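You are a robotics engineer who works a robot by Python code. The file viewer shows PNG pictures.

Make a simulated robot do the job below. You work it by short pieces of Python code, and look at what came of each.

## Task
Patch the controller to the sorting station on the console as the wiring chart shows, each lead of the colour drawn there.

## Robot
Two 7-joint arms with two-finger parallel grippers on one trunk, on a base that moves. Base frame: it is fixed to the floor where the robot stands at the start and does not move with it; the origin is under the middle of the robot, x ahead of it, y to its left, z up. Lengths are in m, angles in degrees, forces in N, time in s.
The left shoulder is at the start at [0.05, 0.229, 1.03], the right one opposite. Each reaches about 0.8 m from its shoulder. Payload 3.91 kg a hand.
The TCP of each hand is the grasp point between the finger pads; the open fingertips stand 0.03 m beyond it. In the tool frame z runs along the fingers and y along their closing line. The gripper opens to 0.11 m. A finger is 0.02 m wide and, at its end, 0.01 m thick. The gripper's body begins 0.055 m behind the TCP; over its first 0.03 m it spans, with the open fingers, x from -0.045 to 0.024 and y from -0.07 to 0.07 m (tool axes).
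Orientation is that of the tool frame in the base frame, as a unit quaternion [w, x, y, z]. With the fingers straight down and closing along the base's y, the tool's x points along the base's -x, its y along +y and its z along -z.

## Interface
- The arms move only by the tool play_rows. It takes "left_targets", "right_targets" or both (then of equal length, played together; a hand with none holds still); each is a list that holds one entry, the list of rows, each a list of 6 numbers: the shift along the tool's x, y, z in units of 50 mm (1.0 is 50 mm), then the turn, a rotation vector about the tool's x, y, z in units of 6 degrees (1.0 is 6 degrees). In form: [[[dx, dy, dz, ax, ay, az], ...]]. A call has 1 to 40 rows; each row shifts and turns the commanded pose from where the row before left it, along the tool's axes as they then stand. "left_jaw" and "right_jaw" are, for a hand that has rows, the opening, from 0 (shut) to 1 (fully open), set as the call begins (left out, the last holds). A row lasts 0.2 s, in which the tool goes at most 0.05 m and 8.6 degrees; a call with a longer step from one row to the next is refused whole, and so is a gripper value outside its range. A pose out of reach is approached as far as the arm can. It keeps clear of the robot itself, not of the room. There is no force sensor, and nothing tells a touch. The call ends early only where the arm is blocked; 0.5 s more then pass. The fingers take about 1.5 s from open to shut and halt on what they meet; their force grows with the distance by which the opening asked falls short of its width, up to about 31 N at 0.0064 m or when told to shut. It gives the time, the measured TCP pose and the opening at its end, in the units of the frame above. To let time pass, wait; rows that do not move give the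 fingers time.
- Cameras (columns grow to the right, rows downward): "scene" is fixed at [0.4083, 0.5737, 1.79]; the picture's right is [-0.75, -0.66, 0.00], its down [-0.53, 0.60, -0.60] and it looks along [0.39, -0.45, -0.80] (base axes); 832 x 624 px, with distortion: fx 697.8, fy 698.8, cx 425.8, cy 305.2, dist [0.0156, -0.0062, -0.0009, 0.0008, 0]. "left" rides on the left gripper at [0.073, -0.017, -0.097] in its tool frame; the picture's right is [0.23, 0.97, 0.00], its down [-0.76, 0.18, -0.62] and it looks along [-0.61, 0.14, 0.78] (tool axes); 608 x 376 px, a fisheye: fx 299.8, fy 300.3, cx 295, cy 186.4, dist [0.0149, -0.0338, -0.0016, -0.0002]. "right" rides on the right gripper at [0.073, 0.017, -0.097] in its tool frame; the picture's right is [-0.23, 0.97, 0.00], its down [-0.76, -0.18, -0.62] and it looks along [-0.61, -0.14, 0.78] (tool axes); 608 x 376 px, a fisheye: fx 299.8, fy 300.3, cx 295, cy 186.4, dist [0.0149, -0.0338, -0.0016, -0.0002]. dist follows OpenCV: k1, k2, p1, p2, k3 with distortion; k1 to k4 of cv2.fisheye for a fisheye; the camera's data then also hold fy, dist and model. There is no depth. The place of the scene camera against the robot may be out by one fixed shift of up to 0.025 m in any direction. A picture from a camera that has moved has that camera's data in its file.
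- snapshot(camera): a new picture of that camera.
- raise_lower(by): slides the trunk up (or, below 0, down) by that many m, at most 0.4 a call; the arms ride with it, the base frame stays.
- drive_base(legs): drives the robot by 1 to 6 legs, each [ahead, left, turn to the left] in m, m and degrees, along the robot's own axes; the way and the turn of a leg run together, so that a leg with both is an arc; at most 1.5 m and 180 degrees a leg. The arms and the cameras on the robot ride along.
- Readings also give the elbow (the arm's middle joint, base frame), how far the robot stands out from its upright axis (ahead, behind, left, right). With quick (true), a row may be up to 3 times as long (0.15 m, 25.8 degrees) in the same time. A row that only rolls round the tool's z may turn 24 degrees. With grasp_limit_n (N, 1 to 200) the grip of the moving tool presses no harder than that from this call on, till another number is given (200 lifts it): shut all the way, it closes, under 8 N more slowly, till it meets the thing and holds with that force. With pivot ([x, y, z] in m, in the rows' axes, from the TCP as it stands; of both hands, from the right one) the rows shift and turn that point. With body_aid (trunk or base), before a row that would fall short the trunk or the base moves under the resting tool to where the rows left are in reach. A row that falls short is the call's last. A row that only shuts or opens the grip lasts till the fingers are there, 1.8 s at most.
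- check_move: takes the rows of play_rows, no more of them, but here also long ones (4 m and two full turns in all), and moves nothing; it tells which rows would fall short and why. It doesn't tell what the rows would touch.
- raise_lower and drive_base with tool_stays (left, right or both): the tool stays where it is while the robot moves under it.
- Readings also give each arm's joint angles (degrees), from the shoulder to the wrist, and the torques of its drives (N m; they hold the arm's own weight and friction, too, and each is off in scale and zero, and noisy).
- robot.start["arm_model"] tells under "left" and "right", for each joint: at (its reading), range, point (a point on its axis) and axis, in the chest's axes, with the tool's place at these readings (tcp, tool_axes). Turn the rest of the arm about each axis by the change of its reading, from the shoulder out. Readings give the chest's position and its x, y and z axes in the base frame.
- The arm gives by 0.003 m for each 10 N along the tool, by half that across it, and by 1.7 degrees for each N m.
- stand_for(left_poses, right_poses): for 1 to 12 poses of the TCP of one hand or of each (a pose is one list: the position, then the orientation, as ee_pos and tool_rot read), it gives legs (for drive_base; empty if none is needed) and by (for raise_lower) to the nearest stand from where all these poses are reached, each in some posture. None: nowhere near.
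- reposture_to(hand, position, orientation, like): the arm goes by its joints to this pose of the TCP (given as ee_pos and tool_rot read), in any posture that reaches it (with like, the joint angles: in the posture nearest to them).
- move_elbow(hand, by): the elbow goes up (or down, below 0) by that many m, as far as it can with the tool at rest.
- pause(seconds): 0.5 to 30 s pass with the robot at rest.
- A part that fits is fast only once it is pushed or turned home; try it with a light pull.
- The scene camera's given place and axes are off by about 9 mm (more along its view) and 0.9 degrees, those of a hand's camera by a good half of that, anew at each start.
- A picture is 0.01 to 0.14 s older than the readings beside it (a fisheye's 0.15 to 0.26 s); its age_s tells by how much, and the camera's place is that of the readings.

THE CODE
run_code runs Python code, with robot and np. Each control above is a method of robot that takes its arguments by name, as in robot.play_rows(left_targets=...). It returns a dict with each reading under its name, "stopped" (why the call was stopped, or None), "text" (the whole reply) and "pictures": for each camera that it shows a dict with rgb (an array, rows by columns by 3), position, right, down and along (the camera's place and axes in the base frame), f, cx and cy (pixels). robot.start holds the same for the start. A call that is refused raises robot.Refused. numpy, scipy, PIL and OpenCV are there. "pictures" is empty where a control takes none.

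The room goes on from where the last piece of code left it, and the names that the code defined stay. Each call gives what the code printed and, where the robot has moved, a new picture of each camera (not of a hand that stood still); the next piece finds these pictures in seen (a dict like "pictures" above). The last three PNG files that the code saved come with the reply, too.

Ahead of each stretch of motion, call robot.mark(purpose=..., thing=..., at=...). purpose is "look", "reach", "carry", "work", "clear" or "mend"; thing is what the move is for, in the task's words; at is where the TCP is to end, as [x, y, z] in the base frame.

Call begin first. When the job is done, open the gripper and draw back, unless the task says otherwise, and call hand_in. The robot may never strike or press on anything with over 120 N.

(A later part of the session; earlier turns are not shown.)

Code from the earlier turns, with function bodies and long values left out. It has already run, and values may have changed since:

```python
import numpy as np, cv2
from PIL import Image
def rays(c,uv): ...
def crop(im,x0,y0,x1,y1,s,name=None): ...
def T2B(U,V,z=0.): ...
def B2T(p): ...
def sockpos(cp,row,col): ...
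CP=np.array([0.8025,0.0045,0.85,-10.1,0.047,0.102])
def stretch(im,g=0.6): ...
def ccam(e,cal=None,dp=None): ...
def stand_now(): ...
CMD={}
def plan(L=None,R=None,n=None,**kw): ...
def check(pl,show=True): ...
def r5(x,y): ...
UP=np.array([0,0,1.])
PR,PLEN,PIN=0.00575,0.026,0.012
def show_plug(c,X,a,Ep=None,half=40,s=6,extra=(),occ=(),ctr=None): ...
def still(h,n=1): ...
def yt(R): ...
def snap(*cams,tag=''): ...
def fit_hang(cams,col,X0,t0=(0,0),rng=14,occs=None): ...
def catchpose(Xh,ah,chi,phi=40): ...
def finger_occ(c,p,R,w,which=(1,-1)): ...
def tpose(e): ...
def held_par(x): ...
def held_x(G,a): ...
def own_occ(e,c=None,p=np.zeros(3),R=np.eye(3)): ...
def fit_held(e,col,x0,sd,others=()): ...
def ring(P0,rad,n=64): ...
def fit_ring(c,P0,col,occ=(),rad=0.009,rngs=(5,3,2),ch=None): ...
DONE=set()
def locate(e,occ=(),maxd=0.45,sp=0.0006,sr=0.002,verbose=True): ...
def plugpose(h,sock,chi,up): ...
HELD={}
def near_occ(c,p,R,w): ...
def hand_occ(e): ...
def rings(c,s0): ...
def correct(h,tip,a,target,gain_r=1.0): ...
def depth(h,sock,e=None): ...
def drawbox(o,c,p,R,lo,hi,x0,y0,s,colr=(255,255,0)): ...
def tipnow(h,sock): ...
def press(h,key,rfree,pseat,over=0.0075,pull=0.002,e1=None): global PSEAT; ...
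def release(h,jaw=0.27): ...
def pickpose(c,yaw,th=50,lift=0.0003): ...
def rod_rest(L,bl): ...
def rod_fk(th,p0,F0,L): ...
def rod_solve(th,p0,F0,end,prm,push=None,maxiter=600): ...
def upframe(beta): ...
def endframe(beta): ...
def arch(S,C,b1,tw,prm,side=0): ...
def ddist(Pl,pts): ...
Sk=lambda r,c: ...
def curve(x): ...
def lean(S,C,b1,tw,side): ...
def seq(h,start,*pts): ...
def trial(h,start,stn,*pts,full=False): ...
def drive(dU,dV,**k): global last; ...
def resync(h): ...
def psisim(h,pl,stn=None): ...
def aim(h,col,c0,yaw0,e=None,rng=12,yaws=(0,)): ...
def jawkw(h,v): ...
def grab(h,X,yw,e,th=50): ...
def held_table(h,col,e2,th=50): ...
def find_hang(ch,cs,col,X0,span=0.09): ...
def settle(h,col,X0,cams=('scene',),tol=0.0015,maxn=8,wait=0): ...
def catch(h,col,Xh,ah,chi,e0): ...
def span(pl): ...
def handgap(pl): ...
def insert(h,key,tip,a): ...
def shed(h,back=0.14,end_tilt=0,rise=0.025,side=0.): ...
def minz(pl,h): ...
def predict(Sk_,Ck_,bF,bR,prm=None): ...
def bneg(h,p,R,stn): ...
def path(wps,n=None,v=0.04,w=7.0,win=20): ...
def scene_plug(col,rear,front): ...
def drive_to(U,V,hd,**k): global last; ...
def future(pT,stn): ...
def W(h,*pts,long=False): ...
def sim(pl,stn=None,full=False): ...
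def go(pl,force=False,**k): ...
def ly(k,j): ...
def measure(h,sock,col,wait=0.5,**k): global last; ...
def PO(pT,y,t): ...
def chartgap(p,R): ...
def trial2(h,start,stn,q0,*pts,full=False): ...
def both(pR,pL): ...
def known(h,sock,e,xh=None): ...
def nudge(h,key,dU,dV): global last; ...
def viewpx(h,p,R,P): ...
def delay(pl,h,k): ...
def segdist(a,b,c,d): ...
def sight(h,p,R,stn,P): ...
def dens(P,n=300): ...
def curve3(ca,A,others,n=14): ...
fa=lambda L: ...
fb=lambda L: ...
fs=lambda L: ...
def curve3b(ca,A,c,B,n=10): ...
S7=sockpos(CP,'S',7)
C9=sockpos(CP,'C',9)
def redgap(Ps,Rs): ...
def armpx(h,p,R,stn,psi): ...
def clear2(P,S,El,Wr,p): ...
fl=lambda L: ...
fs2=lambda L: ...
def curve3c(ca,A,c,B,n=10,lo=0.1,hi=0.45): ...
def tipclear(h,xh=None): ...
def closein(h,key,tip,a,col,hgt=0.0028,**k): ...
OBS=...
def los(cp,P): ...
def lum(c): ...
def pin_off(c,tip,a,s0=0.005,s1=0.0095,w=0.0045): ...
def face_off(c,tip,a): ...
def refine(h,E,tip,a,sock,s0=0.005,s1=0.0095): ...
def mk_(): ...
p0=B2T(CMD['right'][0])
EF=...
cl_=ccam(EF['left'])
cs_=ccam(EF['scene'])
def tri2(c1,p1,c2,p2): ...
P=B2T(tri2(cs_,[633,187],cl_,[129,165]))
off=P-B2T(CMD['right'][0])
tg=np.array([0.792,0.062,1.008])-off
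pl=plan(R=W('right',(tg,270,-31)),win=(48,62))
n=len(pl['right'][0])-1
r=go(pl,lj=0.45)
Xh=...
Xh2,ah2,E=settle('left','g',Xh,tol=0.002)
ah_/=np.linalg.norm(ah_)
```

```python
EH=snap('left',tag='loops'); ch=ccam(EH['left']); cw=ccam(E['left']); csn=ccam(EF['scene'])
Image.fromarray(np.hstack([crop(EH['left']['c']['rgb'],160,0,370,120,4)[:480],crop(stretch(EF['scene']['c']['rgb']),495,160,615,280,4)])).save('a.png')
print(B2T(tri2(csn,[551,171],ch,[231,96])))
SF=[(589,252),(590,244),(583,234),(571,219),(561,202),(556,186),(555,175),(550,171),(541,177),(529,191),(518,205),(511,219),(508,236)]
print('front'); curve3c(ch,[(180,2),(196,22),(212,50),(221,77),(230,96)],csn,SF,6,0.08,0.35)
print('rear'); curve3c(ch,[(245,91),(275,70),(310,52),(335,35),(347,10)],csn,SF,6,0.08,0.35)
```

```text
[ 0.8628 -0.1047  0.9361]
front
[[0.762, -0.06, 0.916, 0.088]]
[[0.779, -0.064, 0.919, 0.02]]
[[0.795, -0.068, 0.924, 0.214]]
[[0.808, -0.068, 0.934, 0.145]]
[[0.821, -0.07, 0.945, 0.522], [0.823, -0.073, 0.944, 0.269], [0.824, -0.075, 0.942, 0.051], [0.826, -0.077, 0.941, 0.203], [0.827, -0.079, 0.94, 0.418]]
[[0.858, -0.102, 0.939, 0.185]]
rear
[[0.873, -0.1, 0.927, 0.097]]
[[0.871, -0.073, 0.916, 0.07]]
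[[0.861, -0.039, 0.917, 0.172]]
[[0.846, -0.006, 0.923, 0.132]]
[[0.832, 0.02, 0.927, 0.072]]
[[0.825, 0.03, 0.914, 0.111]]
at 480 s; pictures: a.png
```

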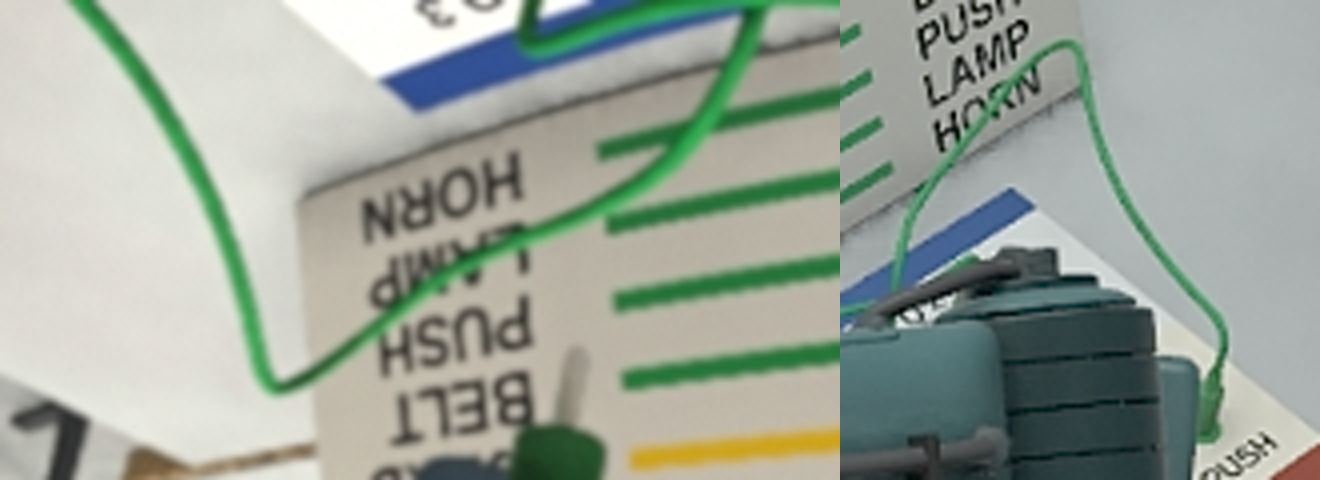

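```python
pC,RC=plugpose('right',C9,95,0.006); tC=B2T(pC); print(tC,yt(RC))
pL_=plan(L=W('left',((0.685,0.10,1.035),148,-33)),w=8,v=0.016,win=20)
pR_=plan(R=W('right',((0.818,-0.06,1.13),273,-36),((tC[0],tC[1]+0.013,1.0),275,-40,0.8),((tC[0],tC[1]+0.013,0.945),275,-40.2,0.5))+[(pC+0.017*UP,RC,0.4),(pC,RC,0.3)],w=8,v=0.04,win=14)
pl=both(pR_,pL_); print(sim(pl),span(pl).round(2),handgap(pl)); print(B2T(pl['right'][0][-9:]).round(3))
if handgap(pl)>0.05 and span(pl).max()<0.355:
    robot.mark(purpose='carry',thing='green plug to socket Q3',at=[float(v) for v in pC])
    r=go(pl)
    if r and not r['stopped']: x,tip,a,E=measure('right',C9,'g',other=True,sd=(0.7,.3,.7,.3,.6),wait=0.8)
```

```text
[ 0.8201 -0.0781  0.9052] (np.float64(-84.99999999999999), np.float64(-40.40067258446375))
right rows 18 min margin 13 clr 129 chart 0.089 end q [ 61.  49. -81.  72. 119. -64. -88.] psi [84. 90.]
left rows 18 min margin 20 clr 91 chart 0.171 end q [ 105.   10. -114.  123.   55.  -62.   95.] psi [114. 114.]
True [0.34 0.33 0.3  0.26 0.23 0.21 0.19 0.17 0.17 0.18 0.18 0.18 0.19 0.19 0.2  0.21 0.22 0.23 0.23] 0.12205467672901835
[[ 0.819 -0.064  1.039]
 [ 0.82  -0.065  1.01 ]
 [ 0.82  -0.065  0.987]
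 [ 0.82  -0.065  0.968]
 [ 0.82  -0.066  0.949]
 [ 0.82  -0.071  0.934]
 [ 0.82  -0.077  0.921]
 [ 0.82  -0.078  0.91 ]
 [ 0.82  -0.078  0.905]]
right rows 18 min margin 13 clr 129 chart 0.089 end q [ 61.  49. -81.  72. 119. -64. -88.] psi [84. 90.]
left rows 18 min margin 20 clr 91 chart 0.171 end q [ 105.   10. -114.  123.   55.  -62.   95.] psi [114. 114.]
t 484.4 stopped None
  right T [ 0.819  -0.0797  0.9039] err mm(T) [-1.1 -1.7 -1.3] deg [-0.32 -0.06 -0.  ] w 0.0101 q [70.2, 49.1, -96.8, 72.2, 128.6, -58.6, -91.6]
  left T [0.6849 0.1    1.0336] err mm(T) [-0.1 -0.  -1.4] deg [-0.06  0.14 -0.1 ] w 0.0107 q [100.2, 11.7, -110.5, 122.9, 53.0, -65.8, 91.4]
  locate right ['C9', 'S7'] rms 0.06 dp [ 0.6 -1.1  0.1] [0.04 0.03 0.09]
  locate left ['C9'] rms 0.03 dp [-0.3 -0.6  0.2] [-0.08  0.03 -0.07]
  held [ 1.  -6.1 49.4 -0.4 -0. ] sd [0.4 0.3 0.7 0.2 0.6] [0.63, 0.67] [49, 58] | tip-sock [-2.  -2.4  5.2] lean [-0.  -0.2]
at 485 s; pictures: scene, right, left, a.png
```

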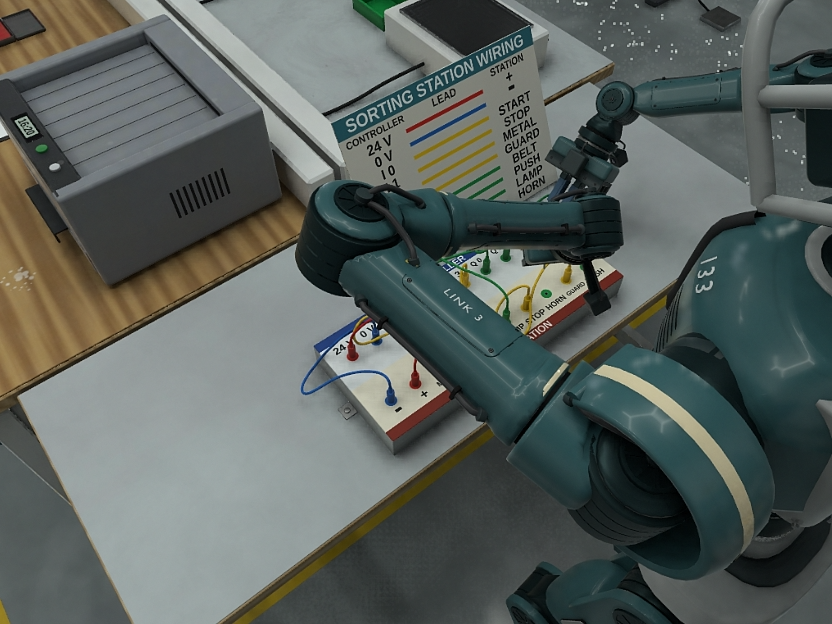

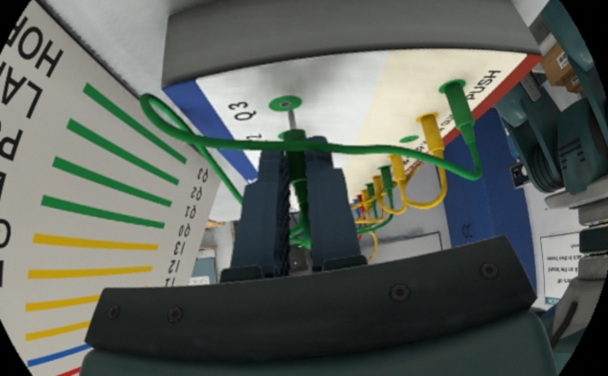

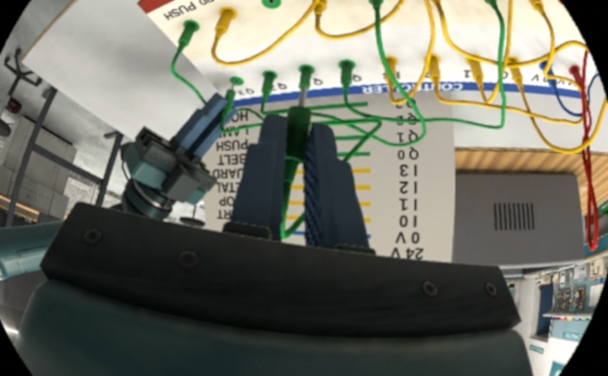

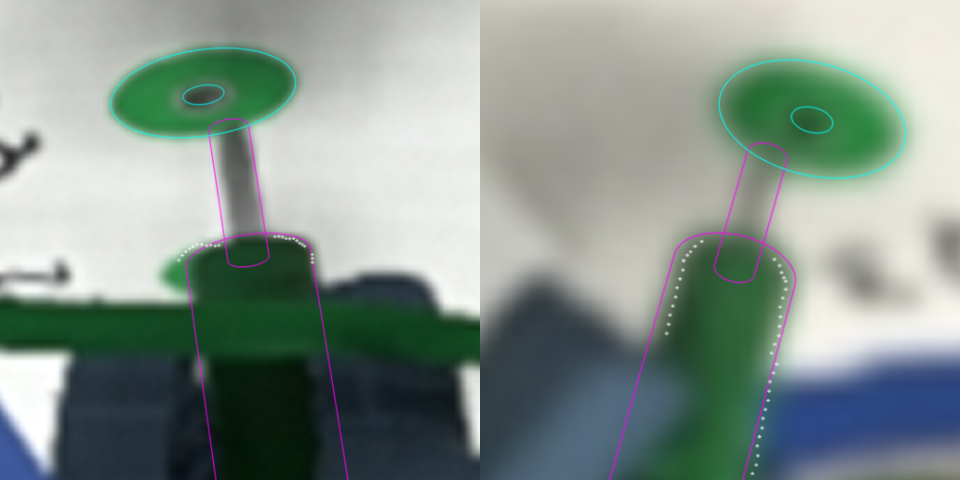

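```python
HELD['right']=x
tp=tip.copy(); tp[:2]=(C9+T2B(-0.0012,-0.0019,0))[:2]
x,tip,a,E=closein('right',('C',9),tp,a,'g',other=True,sd=(0.3,.2,.4,.15,.3))
if np.linalg.norm((tip-C9)[:2])<0.0013:
    tp=tip.copy(); tp[:2]=C9[:2]+0.75*(tip-C9)[:2]; print(insert('right',('C',9),tp,a))
```

```text
locate right ['C9', 'S7'] rms 0.05 dp [ 0.1 -1.2 -0.5] [0.03 0.05 0.08]
  locate left ['C9'] rms 0.02 dp [-0.1 -0.3  0.2] [-0.05  0.01 -0.04]
  held [ 0.9 -6.2 49.4 -0.4 -0. ] sd [0.2 0.2 0.4 0.1 0.3] [0.73, 0.8] [47, 57] | tip-sock [-0.7 -1.   2.9] lean [-0.  -0.3]
  entered: tip [ 0.2  0.4 -4.4] F [-1.4 -3.2  3.9]
  pressed: face [ 0.2  1.2 -0. ] F [-2.7 -3.4 15.5] give 6.9
  pulled: face [ 0.4  0.2 -0.6] F [ 2.4 -0.4 -2.5] give -1.0
True
at 489 s; pictures: scene, right, a.png, b.png
```

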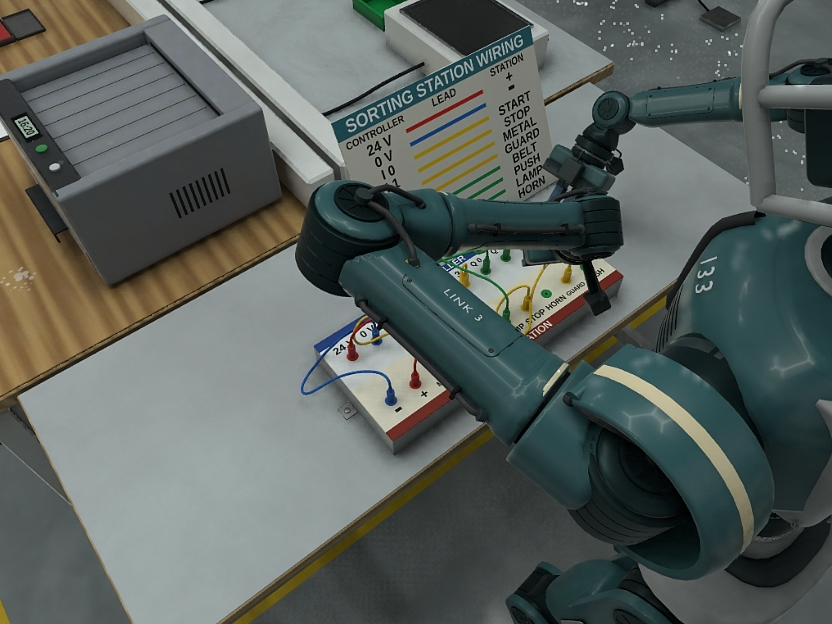

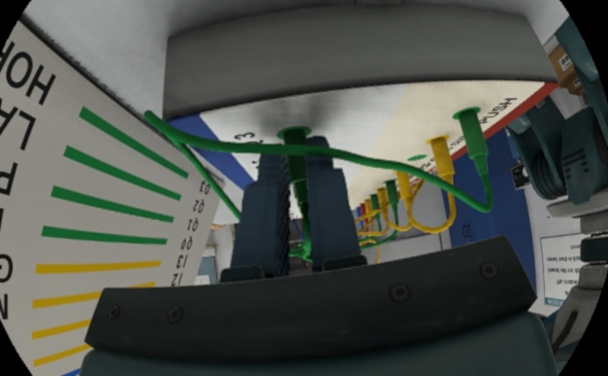

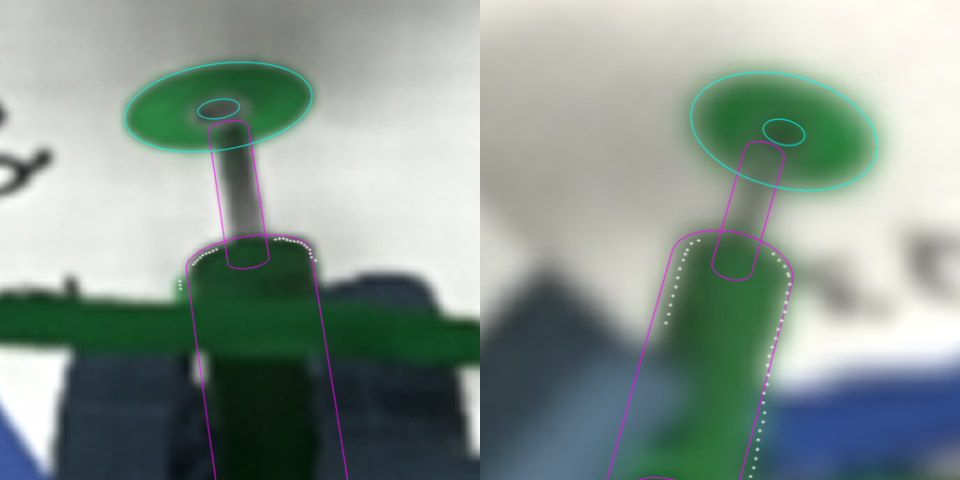

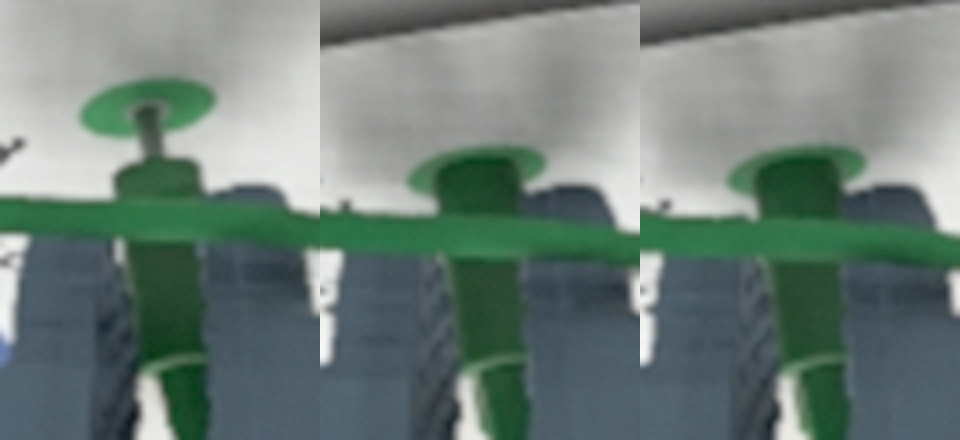

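```python
HELD['left']=HELD['left']+np.array([-0.2,0.5,0,0,0])
pL,RL=plugpose('left',S7,-12,0.006); print(B2T(pL),yt(RL),bneg('left',pL,RL,stand_now()))
ARC=np.array([T2B(*p) for p in dens([(0.718,-0.057,0.89),(0.722,-0.058,0.905),(0.74,-0.062,0.908),(0.779,-0.064,0.915),(0.81,-0.07,0.925),(0.858,-0.102,0.93),(0.871,-0.073,0.916),(0.846,-0.006,0.923)],120)])
Y8=np.array([T2B(*p) for p in dens([(0.719,-0.011,0.89),(0.724,-0.008,0.912),(0.735,0.015,0.908),(0.738,0.04,0.896)],40)])
OBS=np.vstack([OBS,ARC,Y8])
for wr,y_,t_ in(((0.825,-0.13,1.03),283,-35),((0.83,-0.12,1.02),290,-35),((0.85,-0.12,1.02),295,-35),((0.80,-0.13,1.03),280,-35),((0.84,-0.10,1.02),285,-30),((0.86,-0.10,1.04),300,-30),((0.83,-0.16,1.0),283,-35)):
    p_,R_=PO(wr,y_,t_); cp=p_+R_@np.array([0.073,0.017,-0.097])
    print(wr,y_,t_,viewpx('right',p_,R_,[S7,S7+0.03*UP])[0].tolist(),round(np.linalg.norm(cp-S7),3),[float(los(cp,S7+z*UP)) for z in(0,0.012,0.024)],round(chartgap(p_,R_),3),bneg('right',p_,R_,stand_now()))
```

```text
[0.7054 0.0401 0.9037] (np.float64(168.0), np.float64(-39.93675335792841)) 23
(0.825, -0.13, 1.03) 283 -35 [[356.0, 81.0], [361.0, 102.0]] 0.375 [13.5, 18.1, 14.2] 0.134 37
(0.83, -0.12, 1.02) 290 -35 [[346.0, 89.0], [351.0, 111.0]] 0.367 [11.9, 18.5, 15.6] 0.12 33
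(0.85, -0.12, 1.02) 295 -35 [[347.0, 95.0], [352.0, 115.0]] 0.377 [10.0, 16.5, 16.4] 0.094 30
(0.8, -0.13, 1.03) 280 -35 [[344.0, 80.0], [349.0, 100.0]] 0.367 [14.0, 13.8, 11.7] 0.158 39
(0.84, -0.1, 1.02) 285 -30 [[374.0, 92.0], [380.0, 113.0]] 0.356 [19.2, 21.5, 13.2] 0.118 38
(0.86, -0.1, 1.04) 300 -30 [[348.0, 96.0], [353.0, 115.0]] 0.385 [22.4, 21.3, 12.8] 0.092 31
(0.83, -0.16, 1.0) 283 -35 [[359.0, 115.0], [365.0, 136.0]] 0.384 [0.2, 7.2, 14.6] 0.116 35
at 489 s; pictures: none, as the robot has not moved
```

```python
wr=(0.825,-0.135,1.03)
def mk_():
    p0=B2T(CMD['right'][0])
    pR_=plan(R=W('right',((p0[0],p0[1]-0.010,0.92),275,-40,0.5),((p0[0],p0[1]-0.018,1.0),277,-39,0.8),(wr,283,-35)),w=8,v=0.035,win=15)
    pL_=plan(L=[(pL+0.075*UP+T2B(-0.016,0.003,0),RL,0.8),(pL+0.03*UP+T2B(-0.009,0,0),RL,0.5),(pL+0.012*UP,RL,0.4),(pL,RL,0.3)],w=8,v=0.035,win=12)
    return both(pR_,delay(pL_,'left',1))
pl=mk_(); print(sim(pl),handgap(pl))
if handgap(pl)>0.05 and 'every row' in check(pl,False)['text']:
    robot.mark(purpose='clear',thing='green plug in socket Q3',at=[float(v) for v in T2B(*wr)])
    release('right',0.25); pl=mk_()
    robot.mark(purpose='carry',thing='other plug of the last green lead to socket HORN',at=[float(v) for v in pL])
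    r=go(pl)
    if r and not r['stopped']:
        x,tip,a,E=measure('left',S7,'g',other=True,sd=(1,1.5,2,.4,.8),wait=0.8,name='b.png')
        p,R=tpose(E['left']); a0=R@held_par(HELD['left'])[1]; t,xh=refine('left',E,tip,a0,S7)
```

```text
right rows 11 min margin 32 clr 122 chart 0.080 end q [  92.   55. -105.   74.  131.  -76.  -93.] psi [102. 102.]
left rows 11 min margin 20 clr 58 chart 0.213 end q [  59.   -0. -101.   97.   17.  -86.   94.] psi [108.  72.]
True 0.11270961546802223
right rows 11 min margin 32 clr 122 chart 0.080 end q [  92.   55. -105.   74.  131.  -76.  -93.] psi [102. 102.]
left rows 11 min margin 20 clr 58 chart 0.213 end q [  59.   -0. -101.   97.   17.  -86.   94.] psi [108.  72.]
t 492.5 stopped None
  right T [ 0.823  -0.1357  1.0285] err mm(T) [-2.  -0.7 -1.5] deg [-0.04  0.17  0.05] w 0.0278 q [86.1, 55.5, -96.6, 74.9, 126.1, -78.1, -90.4]
  left T [0.7056 0.0413 0.9021] err mm(T) [ 0.2  1.2 -1.6] deg [-0.03 -0.39 -0.05] w 0.0106 q [81.0, -8.7, -121.6, 97.8, 34.4, -75.0, 116.3]
  locate left ['S7'] rms 0.01 dp [-0.2 -0.6 -0.2] [-0.02  0.01 -0.01]
  locate right ['S7'] rms 0.04 dp [-0.7 -0.1  0.2] [0.02 0.08 0.08]
  held [-0.5 -3.6 48.8 -0.1  0.1] sd [0.7 0.7 1.7 0.3 0.8] [0.43, 0.75] [11, 39] | tip-sock [ 2.6 -0.5  4.3] lean [-1.   0.1]
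  refined tip-sock [ 2.4 -0.3  3.4] held [ 0.4 -2.8 50.1  0.   0.1] [ 0.03 -0.03] [129. 124. 119. 111. 101.  96. 104. 122. 144. 158. 164.]
at 493 s; pictures: scene, right, left, b.png, a.png
```

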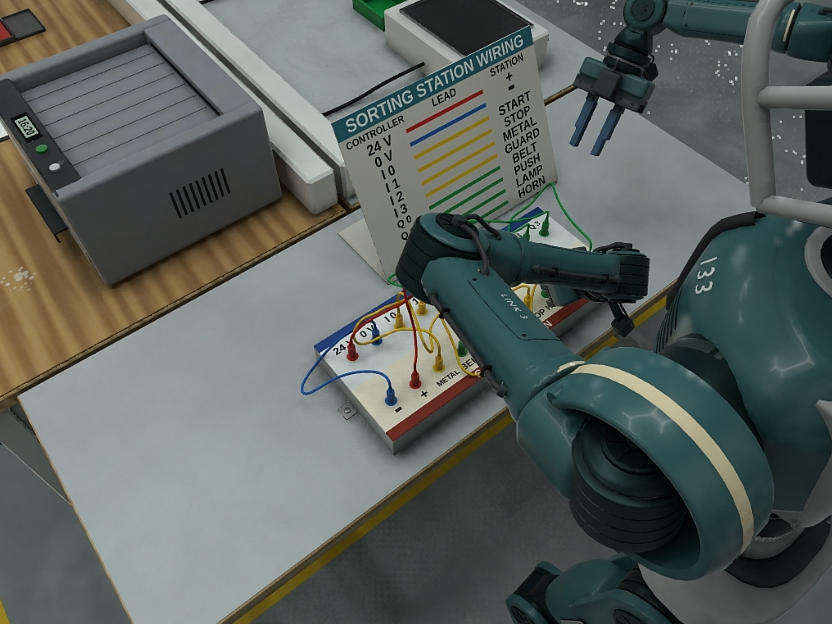

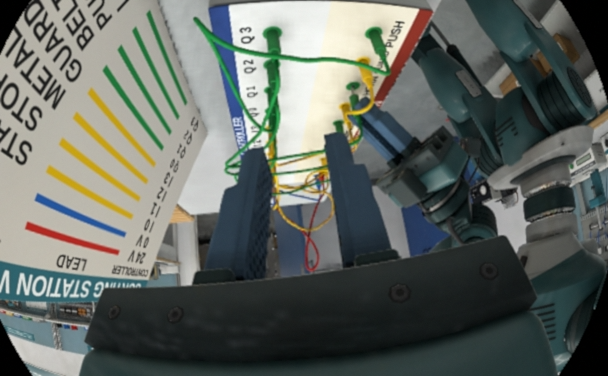

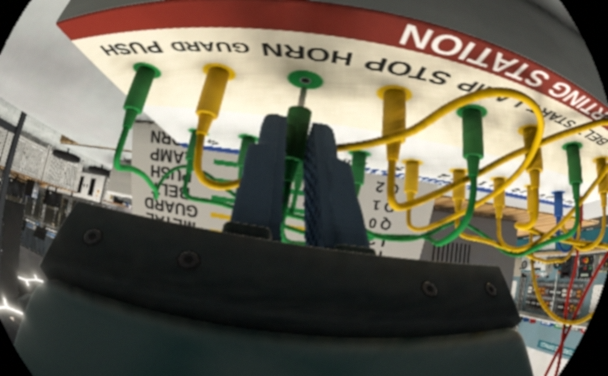

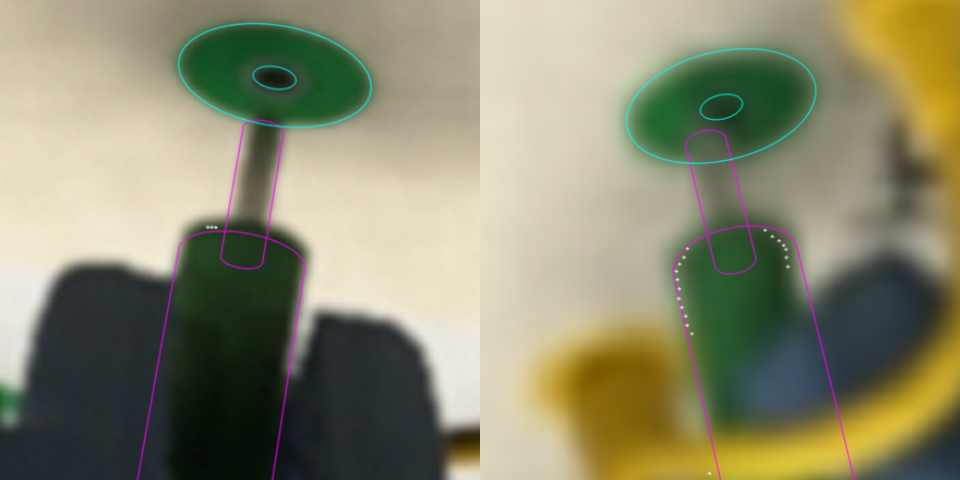

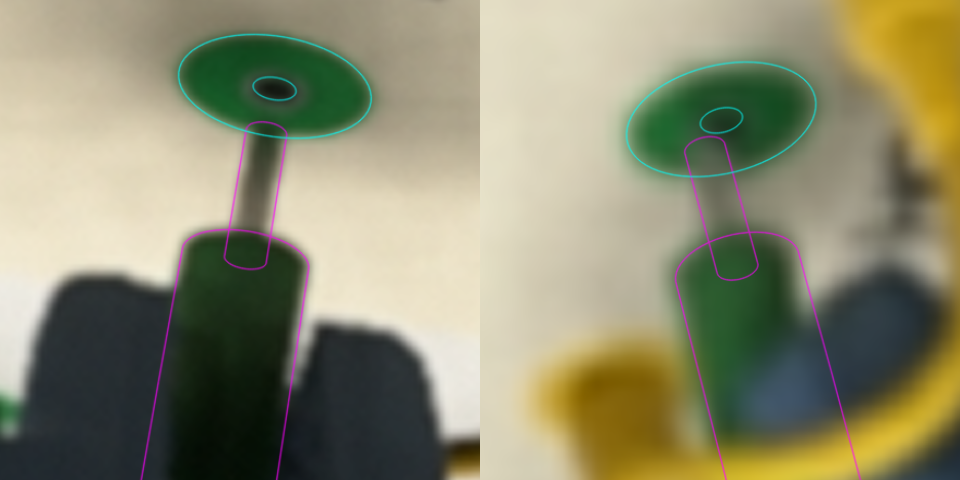

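```python
p,R=tpose(E['left']); HELD['left']=held_x(R.T@(t-a*(PLEN/2+PIN)-p),R.T@a); print(HELD['left'])
tp=t.copy(); tp[:2]=S7[:2]+0.85*(t-S7)[:2]
x,tip,a,E=closein('left',('S',7),tp,a,'g',hgt=0.003,other=True,sd=(0.6,.6,1.2,.2,.4),name='b.png')
p,R=tpose(E['left']); a0=R@held_par(HELD['left'])[1]; t,xh=refine('left',E,tip,a0,S7)
if np.linalg.norm((t-S7)[:2])<0.0013:
    HELD['left']=xh; tp=t.copy(); tp[:2]=S7[:2]+0.8*(t-S7)[:2]; print(insert('left',('S',7),tp,a0))
```

```text
[ 0.4354 -3.3737 48.8067  0.0665  0.0624]
  locate left ['S7'] rms 0.01 dp [-0.2  0.2 -0.3] [0.01 0.01 0.  ]
  locate right ['S7'] rms 0.03 dp [-0.5 -0.1  0.1] [0.01 0.06 0.06]
  held [ 0.4 -3.4 48.6  0.1  0.1] sd [0.4 0.5 1.1 0.2 0.4] [0.42, 0.36] [15, 34] | tip-sock [ 0.4 -0.7  2. ] lean [-1.4  0.2]
  refined tip-sock [ 0.6 -0.7  1.7] held [ 0.7 -3.4 48.8  0.1  0.1] [ 0.01 -0.02] [116. 112. 107. 101.  89.  83.  93. 111. 127. 140. 148.]
  entered: tip [-0.6  0.8 -4. ] F [1.3 1.1 3.7]
  pressed: face [-0.4  0.8  1. ] F [ 2.8  0.2 12.1] give 5.5
  pressed more: face [-0.1 -0.   0.4] F [ 1.9  2.6 22.2]
  pulled: face [-1.1  1.   0.8] F [ 2.6 -2.2 -6.2] give -3.6
True
at 498 s; pictures: scene, left, a.png, b.png
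```

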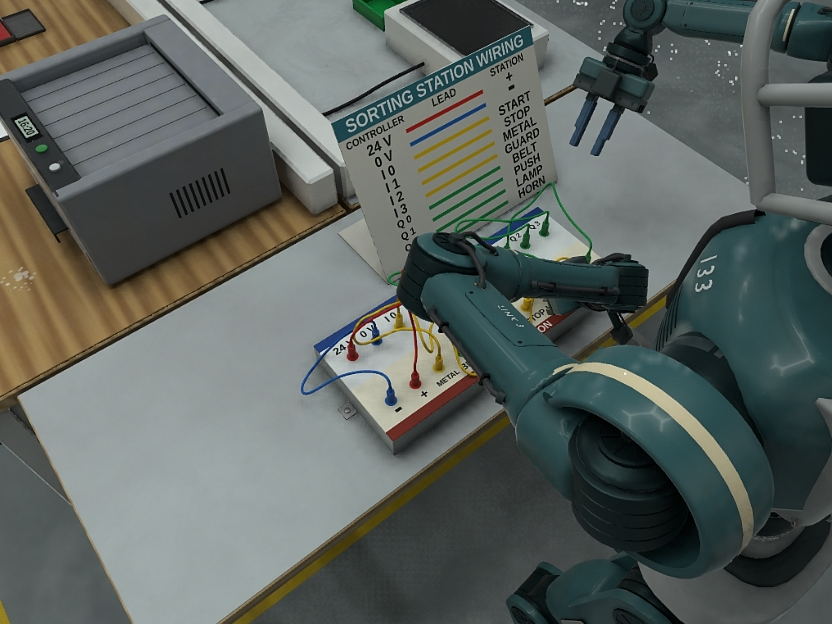

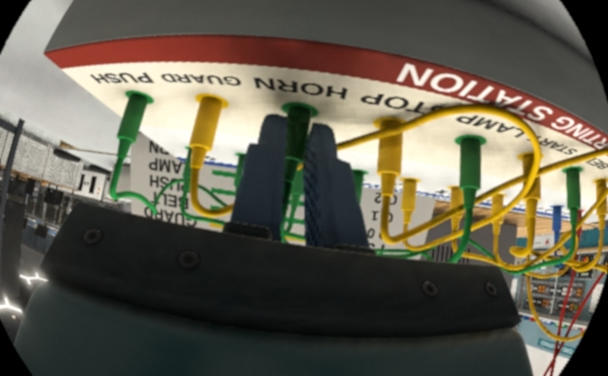

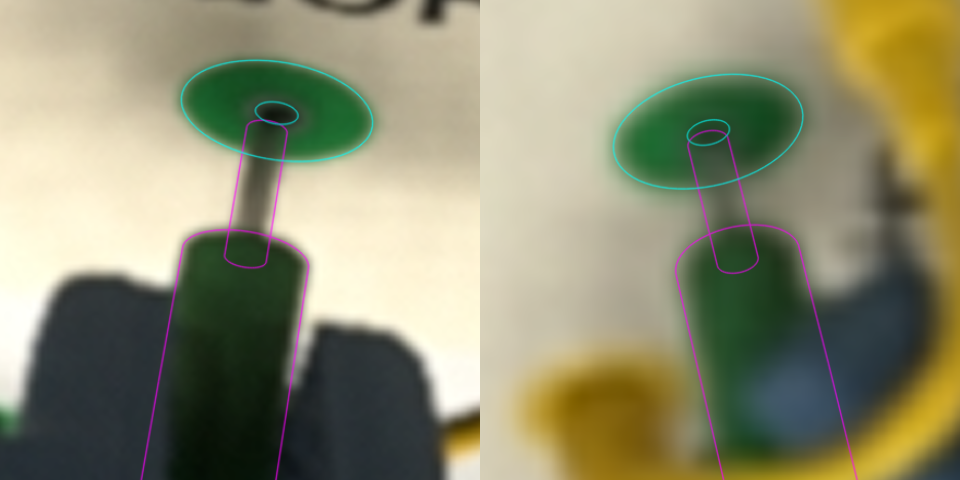

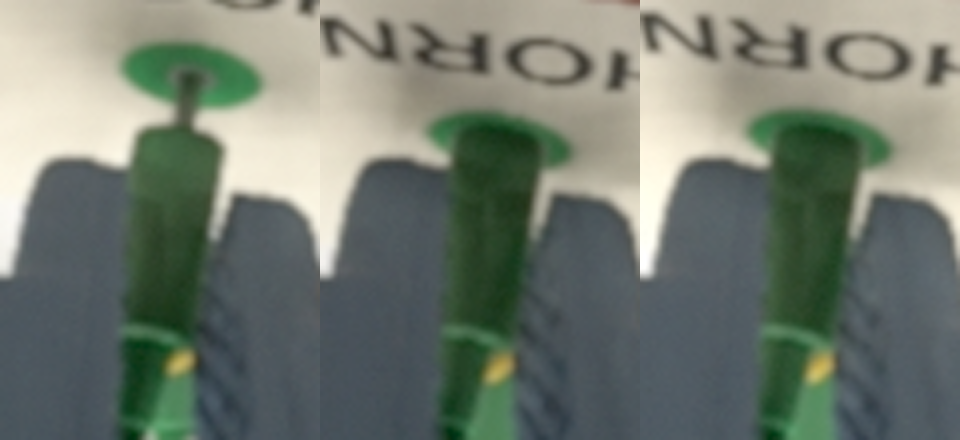

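```python
last=dict(robot.pause(seconds=0.5)); EZ0=snap('left','right',tag='final0'); print(depth('left',S7,EZ0['left'])[0])
wl=(0.635,0.12,1.07); wr=(0.76,-0.27,1.08)
def mk_():
    pl_=CMD['left']; pb=B2T(pl_[0]-0.055*pl_[1][:,2])
    return plan(L=[(T2B(*pb),pl_[1],0.5)],w=6,v=0.03)
robot.mark(purpose='clear',thing='green plug in socket HORN',at=[float(v) for v in T2B(*wl)])
p0,R0_=CMD['left']; p1=PSEAT+0.0005*UP; pb=p1-0.055*R0_[:,2]
sv=CMD['left']; CMD['left']=(pb,R0_); pl2=plan(L=W('left',(wl,166,-24)),R=W('right',(wr,275,-28)),w=6,v=0.03); print(sim(pl2),handgap(pl2)); CMD['left']=sv
print(viewpx('left',*PO(wl,166,-24),[sockpos(CP,'S',0),sockpos(CP,'S',5),sockpos(CP,'S',9),sockpos(CP,'C',0),sockpos(CP,'C',5),sockpos(CP,'C',9)]))
```

```text
[-1.1  1.   0.9]
left rows 8 min margin 16 clr 63 chart 0.259 end q [ 89.  10. -91. 127.  65. -95. 102.] psi [96. 90.]
right rows 8 min margin 29 clr 168 chart 0.134 end q [ 103.   75. -108.   82.  122.  -85.  -91.] psi [96. 96.]
True 0.1869908869068646
(array([[508.,  71.],
       [326.,  38.],
       [169.,  41.],
       [477., 120.],
       [321., 101.],
       [191.,  96.]]), 0.411)
at 499 s; pictures: scene
```

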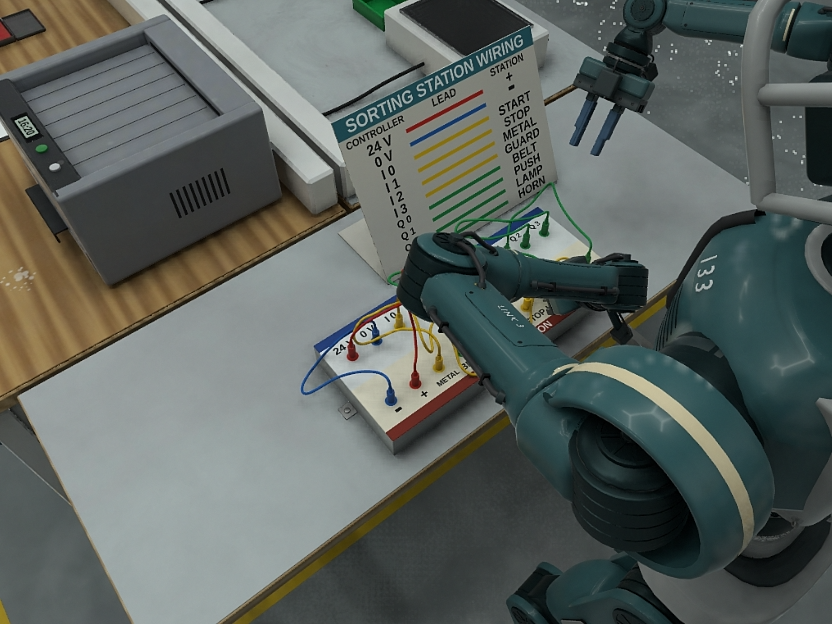

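```python
release('left',0.24)
r=go(mk_())
last=dict(robot.pause(seconds=0.5)); EZ1=snap('left',tag='final1')
crop(EZ1['left']['c']['rgb'],100,40,608,260,3,'a.png')
```

```text
left rows 6 min margin 16 clr 62 chart 0.210 end q [  65.   -1. -106.  107.   21.  -92.  103.] psi [96. 78.]
t 500.7 stopped None
  left T [0.6656 0.0483 0.9301] err mm(T) [-1.  -0.3  0.3] deg [ 0.16  0.21 -0.15] w 0.0267 q [79.5, -7.3, -117.9, 106.9, 32.5, -84.8, 117.5]
at 501 s; pictures: scene, left, a.png
```

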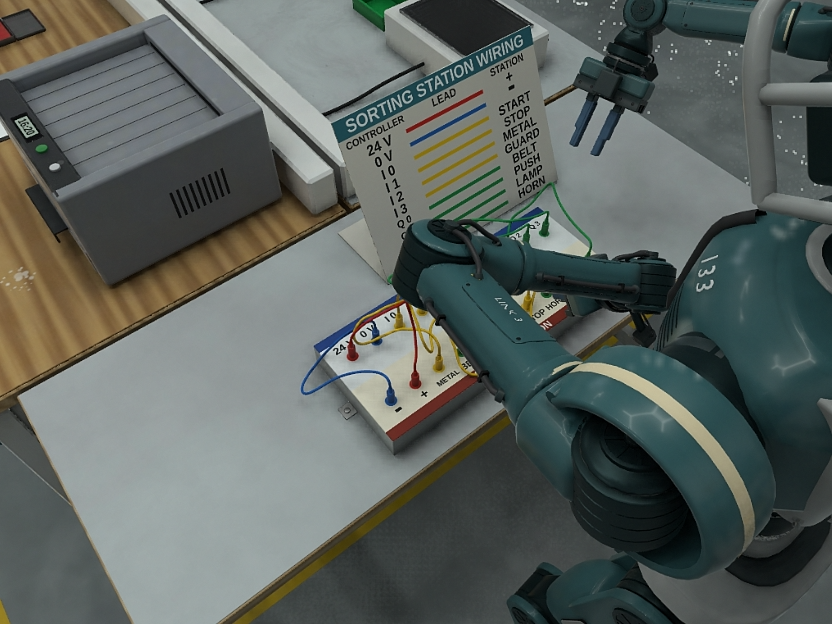

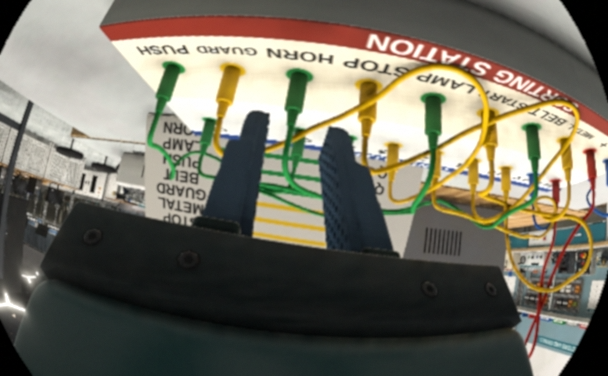

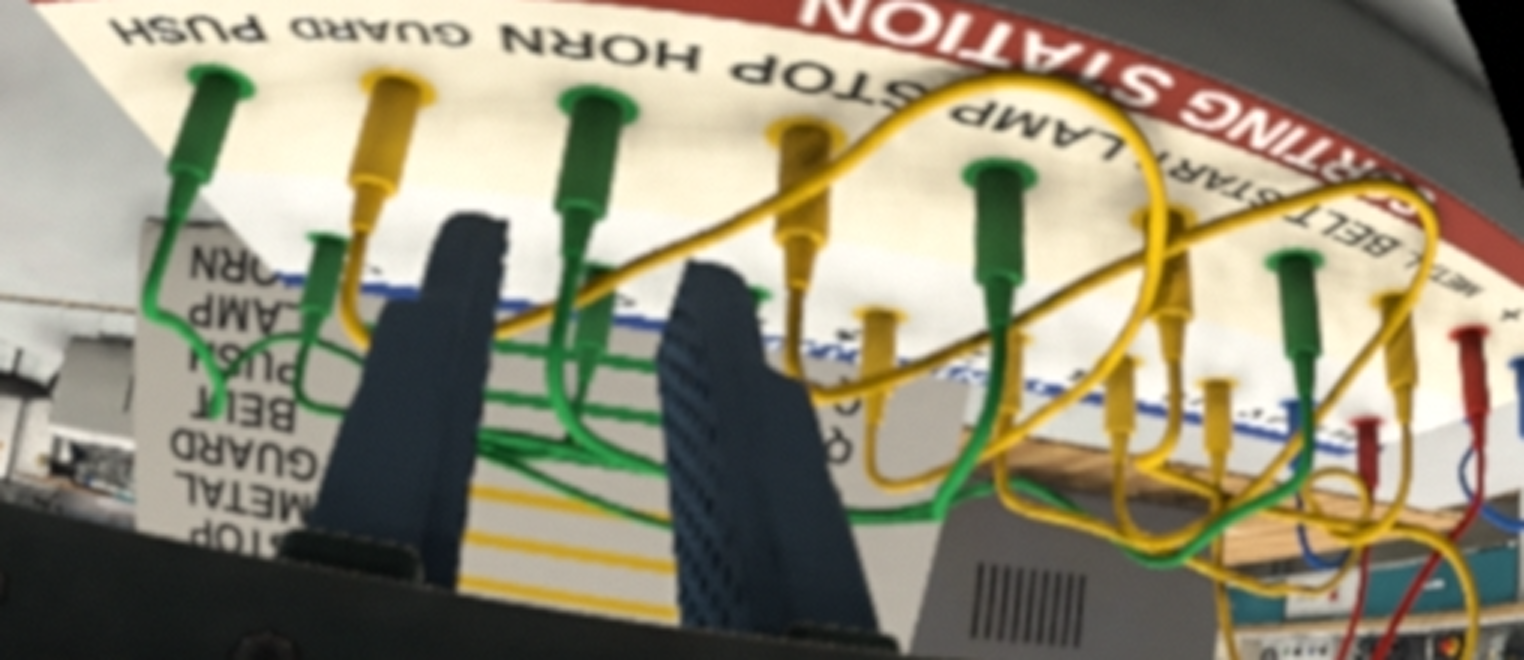

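```python
wl=(0.63,0.13,1.085)
robot.mark(purpose='clear',thing='console and leads',at=[float(v) for v in T2B(*wl)])
r=go(plan(L=W('left',(wl,166,-24)),R=W('right',(wr,275,-28)),w=6,v=0.03),lj=1.0,rj=1.0)
last=dict(robot.pause(seconds=1.5)); EZ=snap('left','right','scene',tag='final')
im=EZ['left']['c']['rgb']; Image.fromarray(crop(im,130,0,560,220,4)[::-1,::-1]).save('a.png')
```

```text
left rows 8 min margin 14 clr 64 chart 0.259 end q [ 90.  12. -89. 130.  67. -96. 103.] psi [96. 90.]
right rows 8 min margin 29 clr 168 chart 0.134 end q [ 103.   75. -108.   82.  122.  -85.  -91.] psi [96. 96.]
t 503.4 stopped None
  left T [0.63   0.1305 1.0832] err mm(T) [-0.   0.5 -1.8] deg [-0.07 -0.06  0.02] w 0.1101 q [96.2, 11.5, -94.1, 129.6, 69.6, -89.9, 105.0]
  right T [ 0.76   -0.2712  1.0812] err mm(T) [ 0.  -1.2  1.2] deg [ 0.28 -0.08 -0.11] w 0.11 q [92.2, 76.0, -94.2, 82.3, 119.0, -87.5, -89.5]
at 505 s; pictures: scene, right, left, a.png
```

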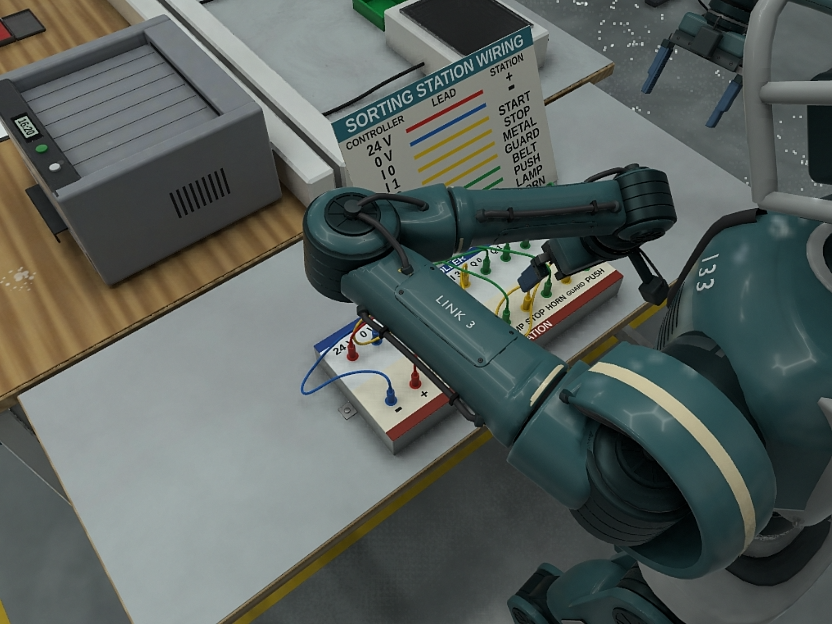

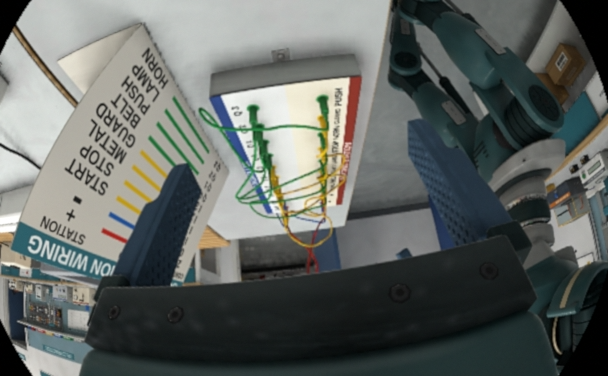

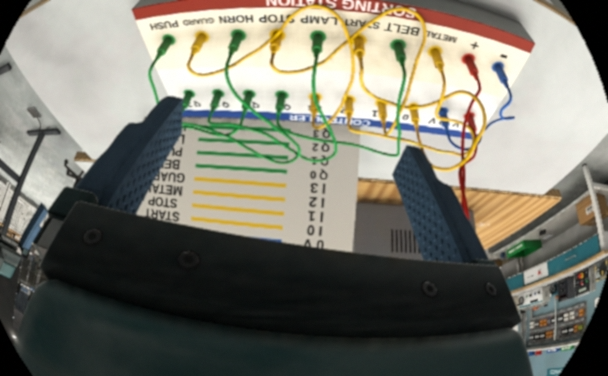

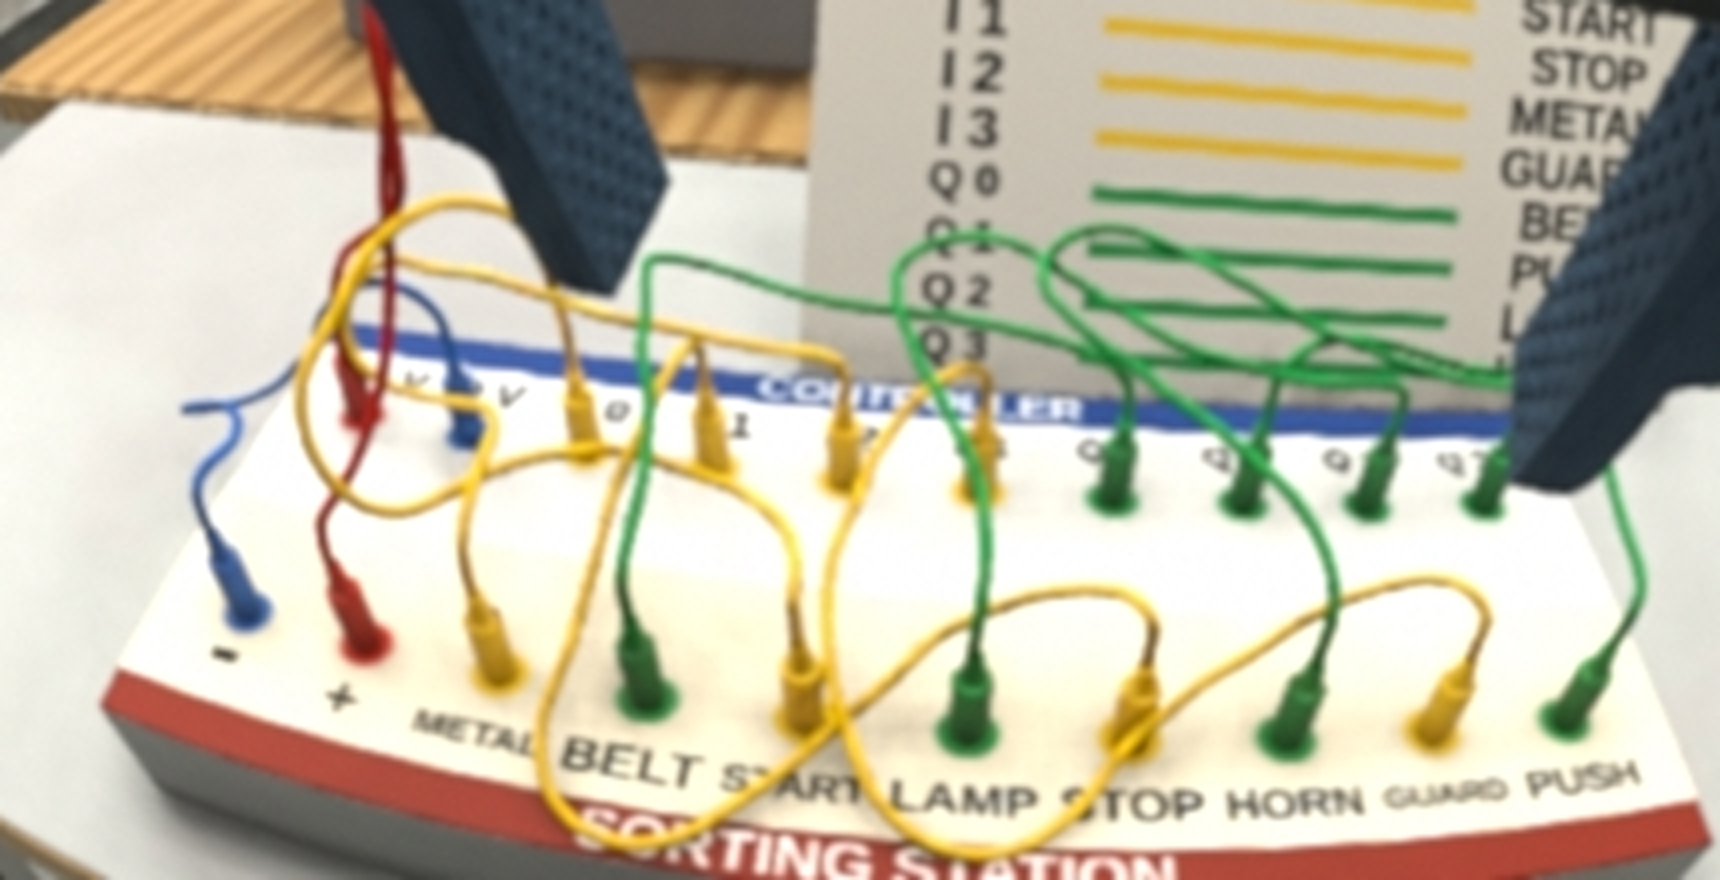

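```python
print(sorted(DONE),len(DONE))
def tile(e,key):
    c=ccam(e); s=sockpos(CP,*key); dist=np.linalg.norm(c['position']-s); half=int(np.clip(0.026*c['f']/dist,14,60))
    try: im=show_plug(c,s+UP*PLEN/2,-UP,np.zeros((0,2)),half,8,extra=rings(c,s)[:1],ctr=s+0.016*UP)
    except Exception as ex: return np.zeros((300,300,3),np.uint8)
    im=np.ascontiguousarray(cv2.resize(im,(300,300))[::-1,::-1] if e['cam']!='scene' else cv2.resize(im,(300,300))); cv2.putText(im,'%s%d'%key,(5,20),0,0.7,(0,0,0),2); return im
eF=EZ1['left']; eR=EZ['left']
rows=[np.hstack([tile(eR if k<3 else eF,('S',k)) for k in range(a_,a_+5)]) for a_ in(0,5)]+[np.hstack([tile(eR,('C',k)) for k in range(a_,a_+5)]) for a_ in(0,5)]
Image.fromarray(np.vstack(rows)).save('a.png')
s0=robot.start['pictures']['scene']['rgb']; s1=EZ['scene']['c']['rgb']
Image.fromarray(np.hstack([s0,((s0.astype(float)+s1)/2).astype(np.uint8)])).save('b.png')
```

```text
[('C', 0), ('C', 1), ('C', 2), ('C', 3), ('C', 4), ('C', 5), ('C', 6), ('C', 7), ('C', 8), ('C', 9), ('S', 0), ('S', 1), ('S', 2), ('S', 3), ('S', 4), ('S', 5), ('S', 6), ('S', 7), ('S', 8), ('S', 9)] 20
at 505 s; pictures: a.png, b.png
```

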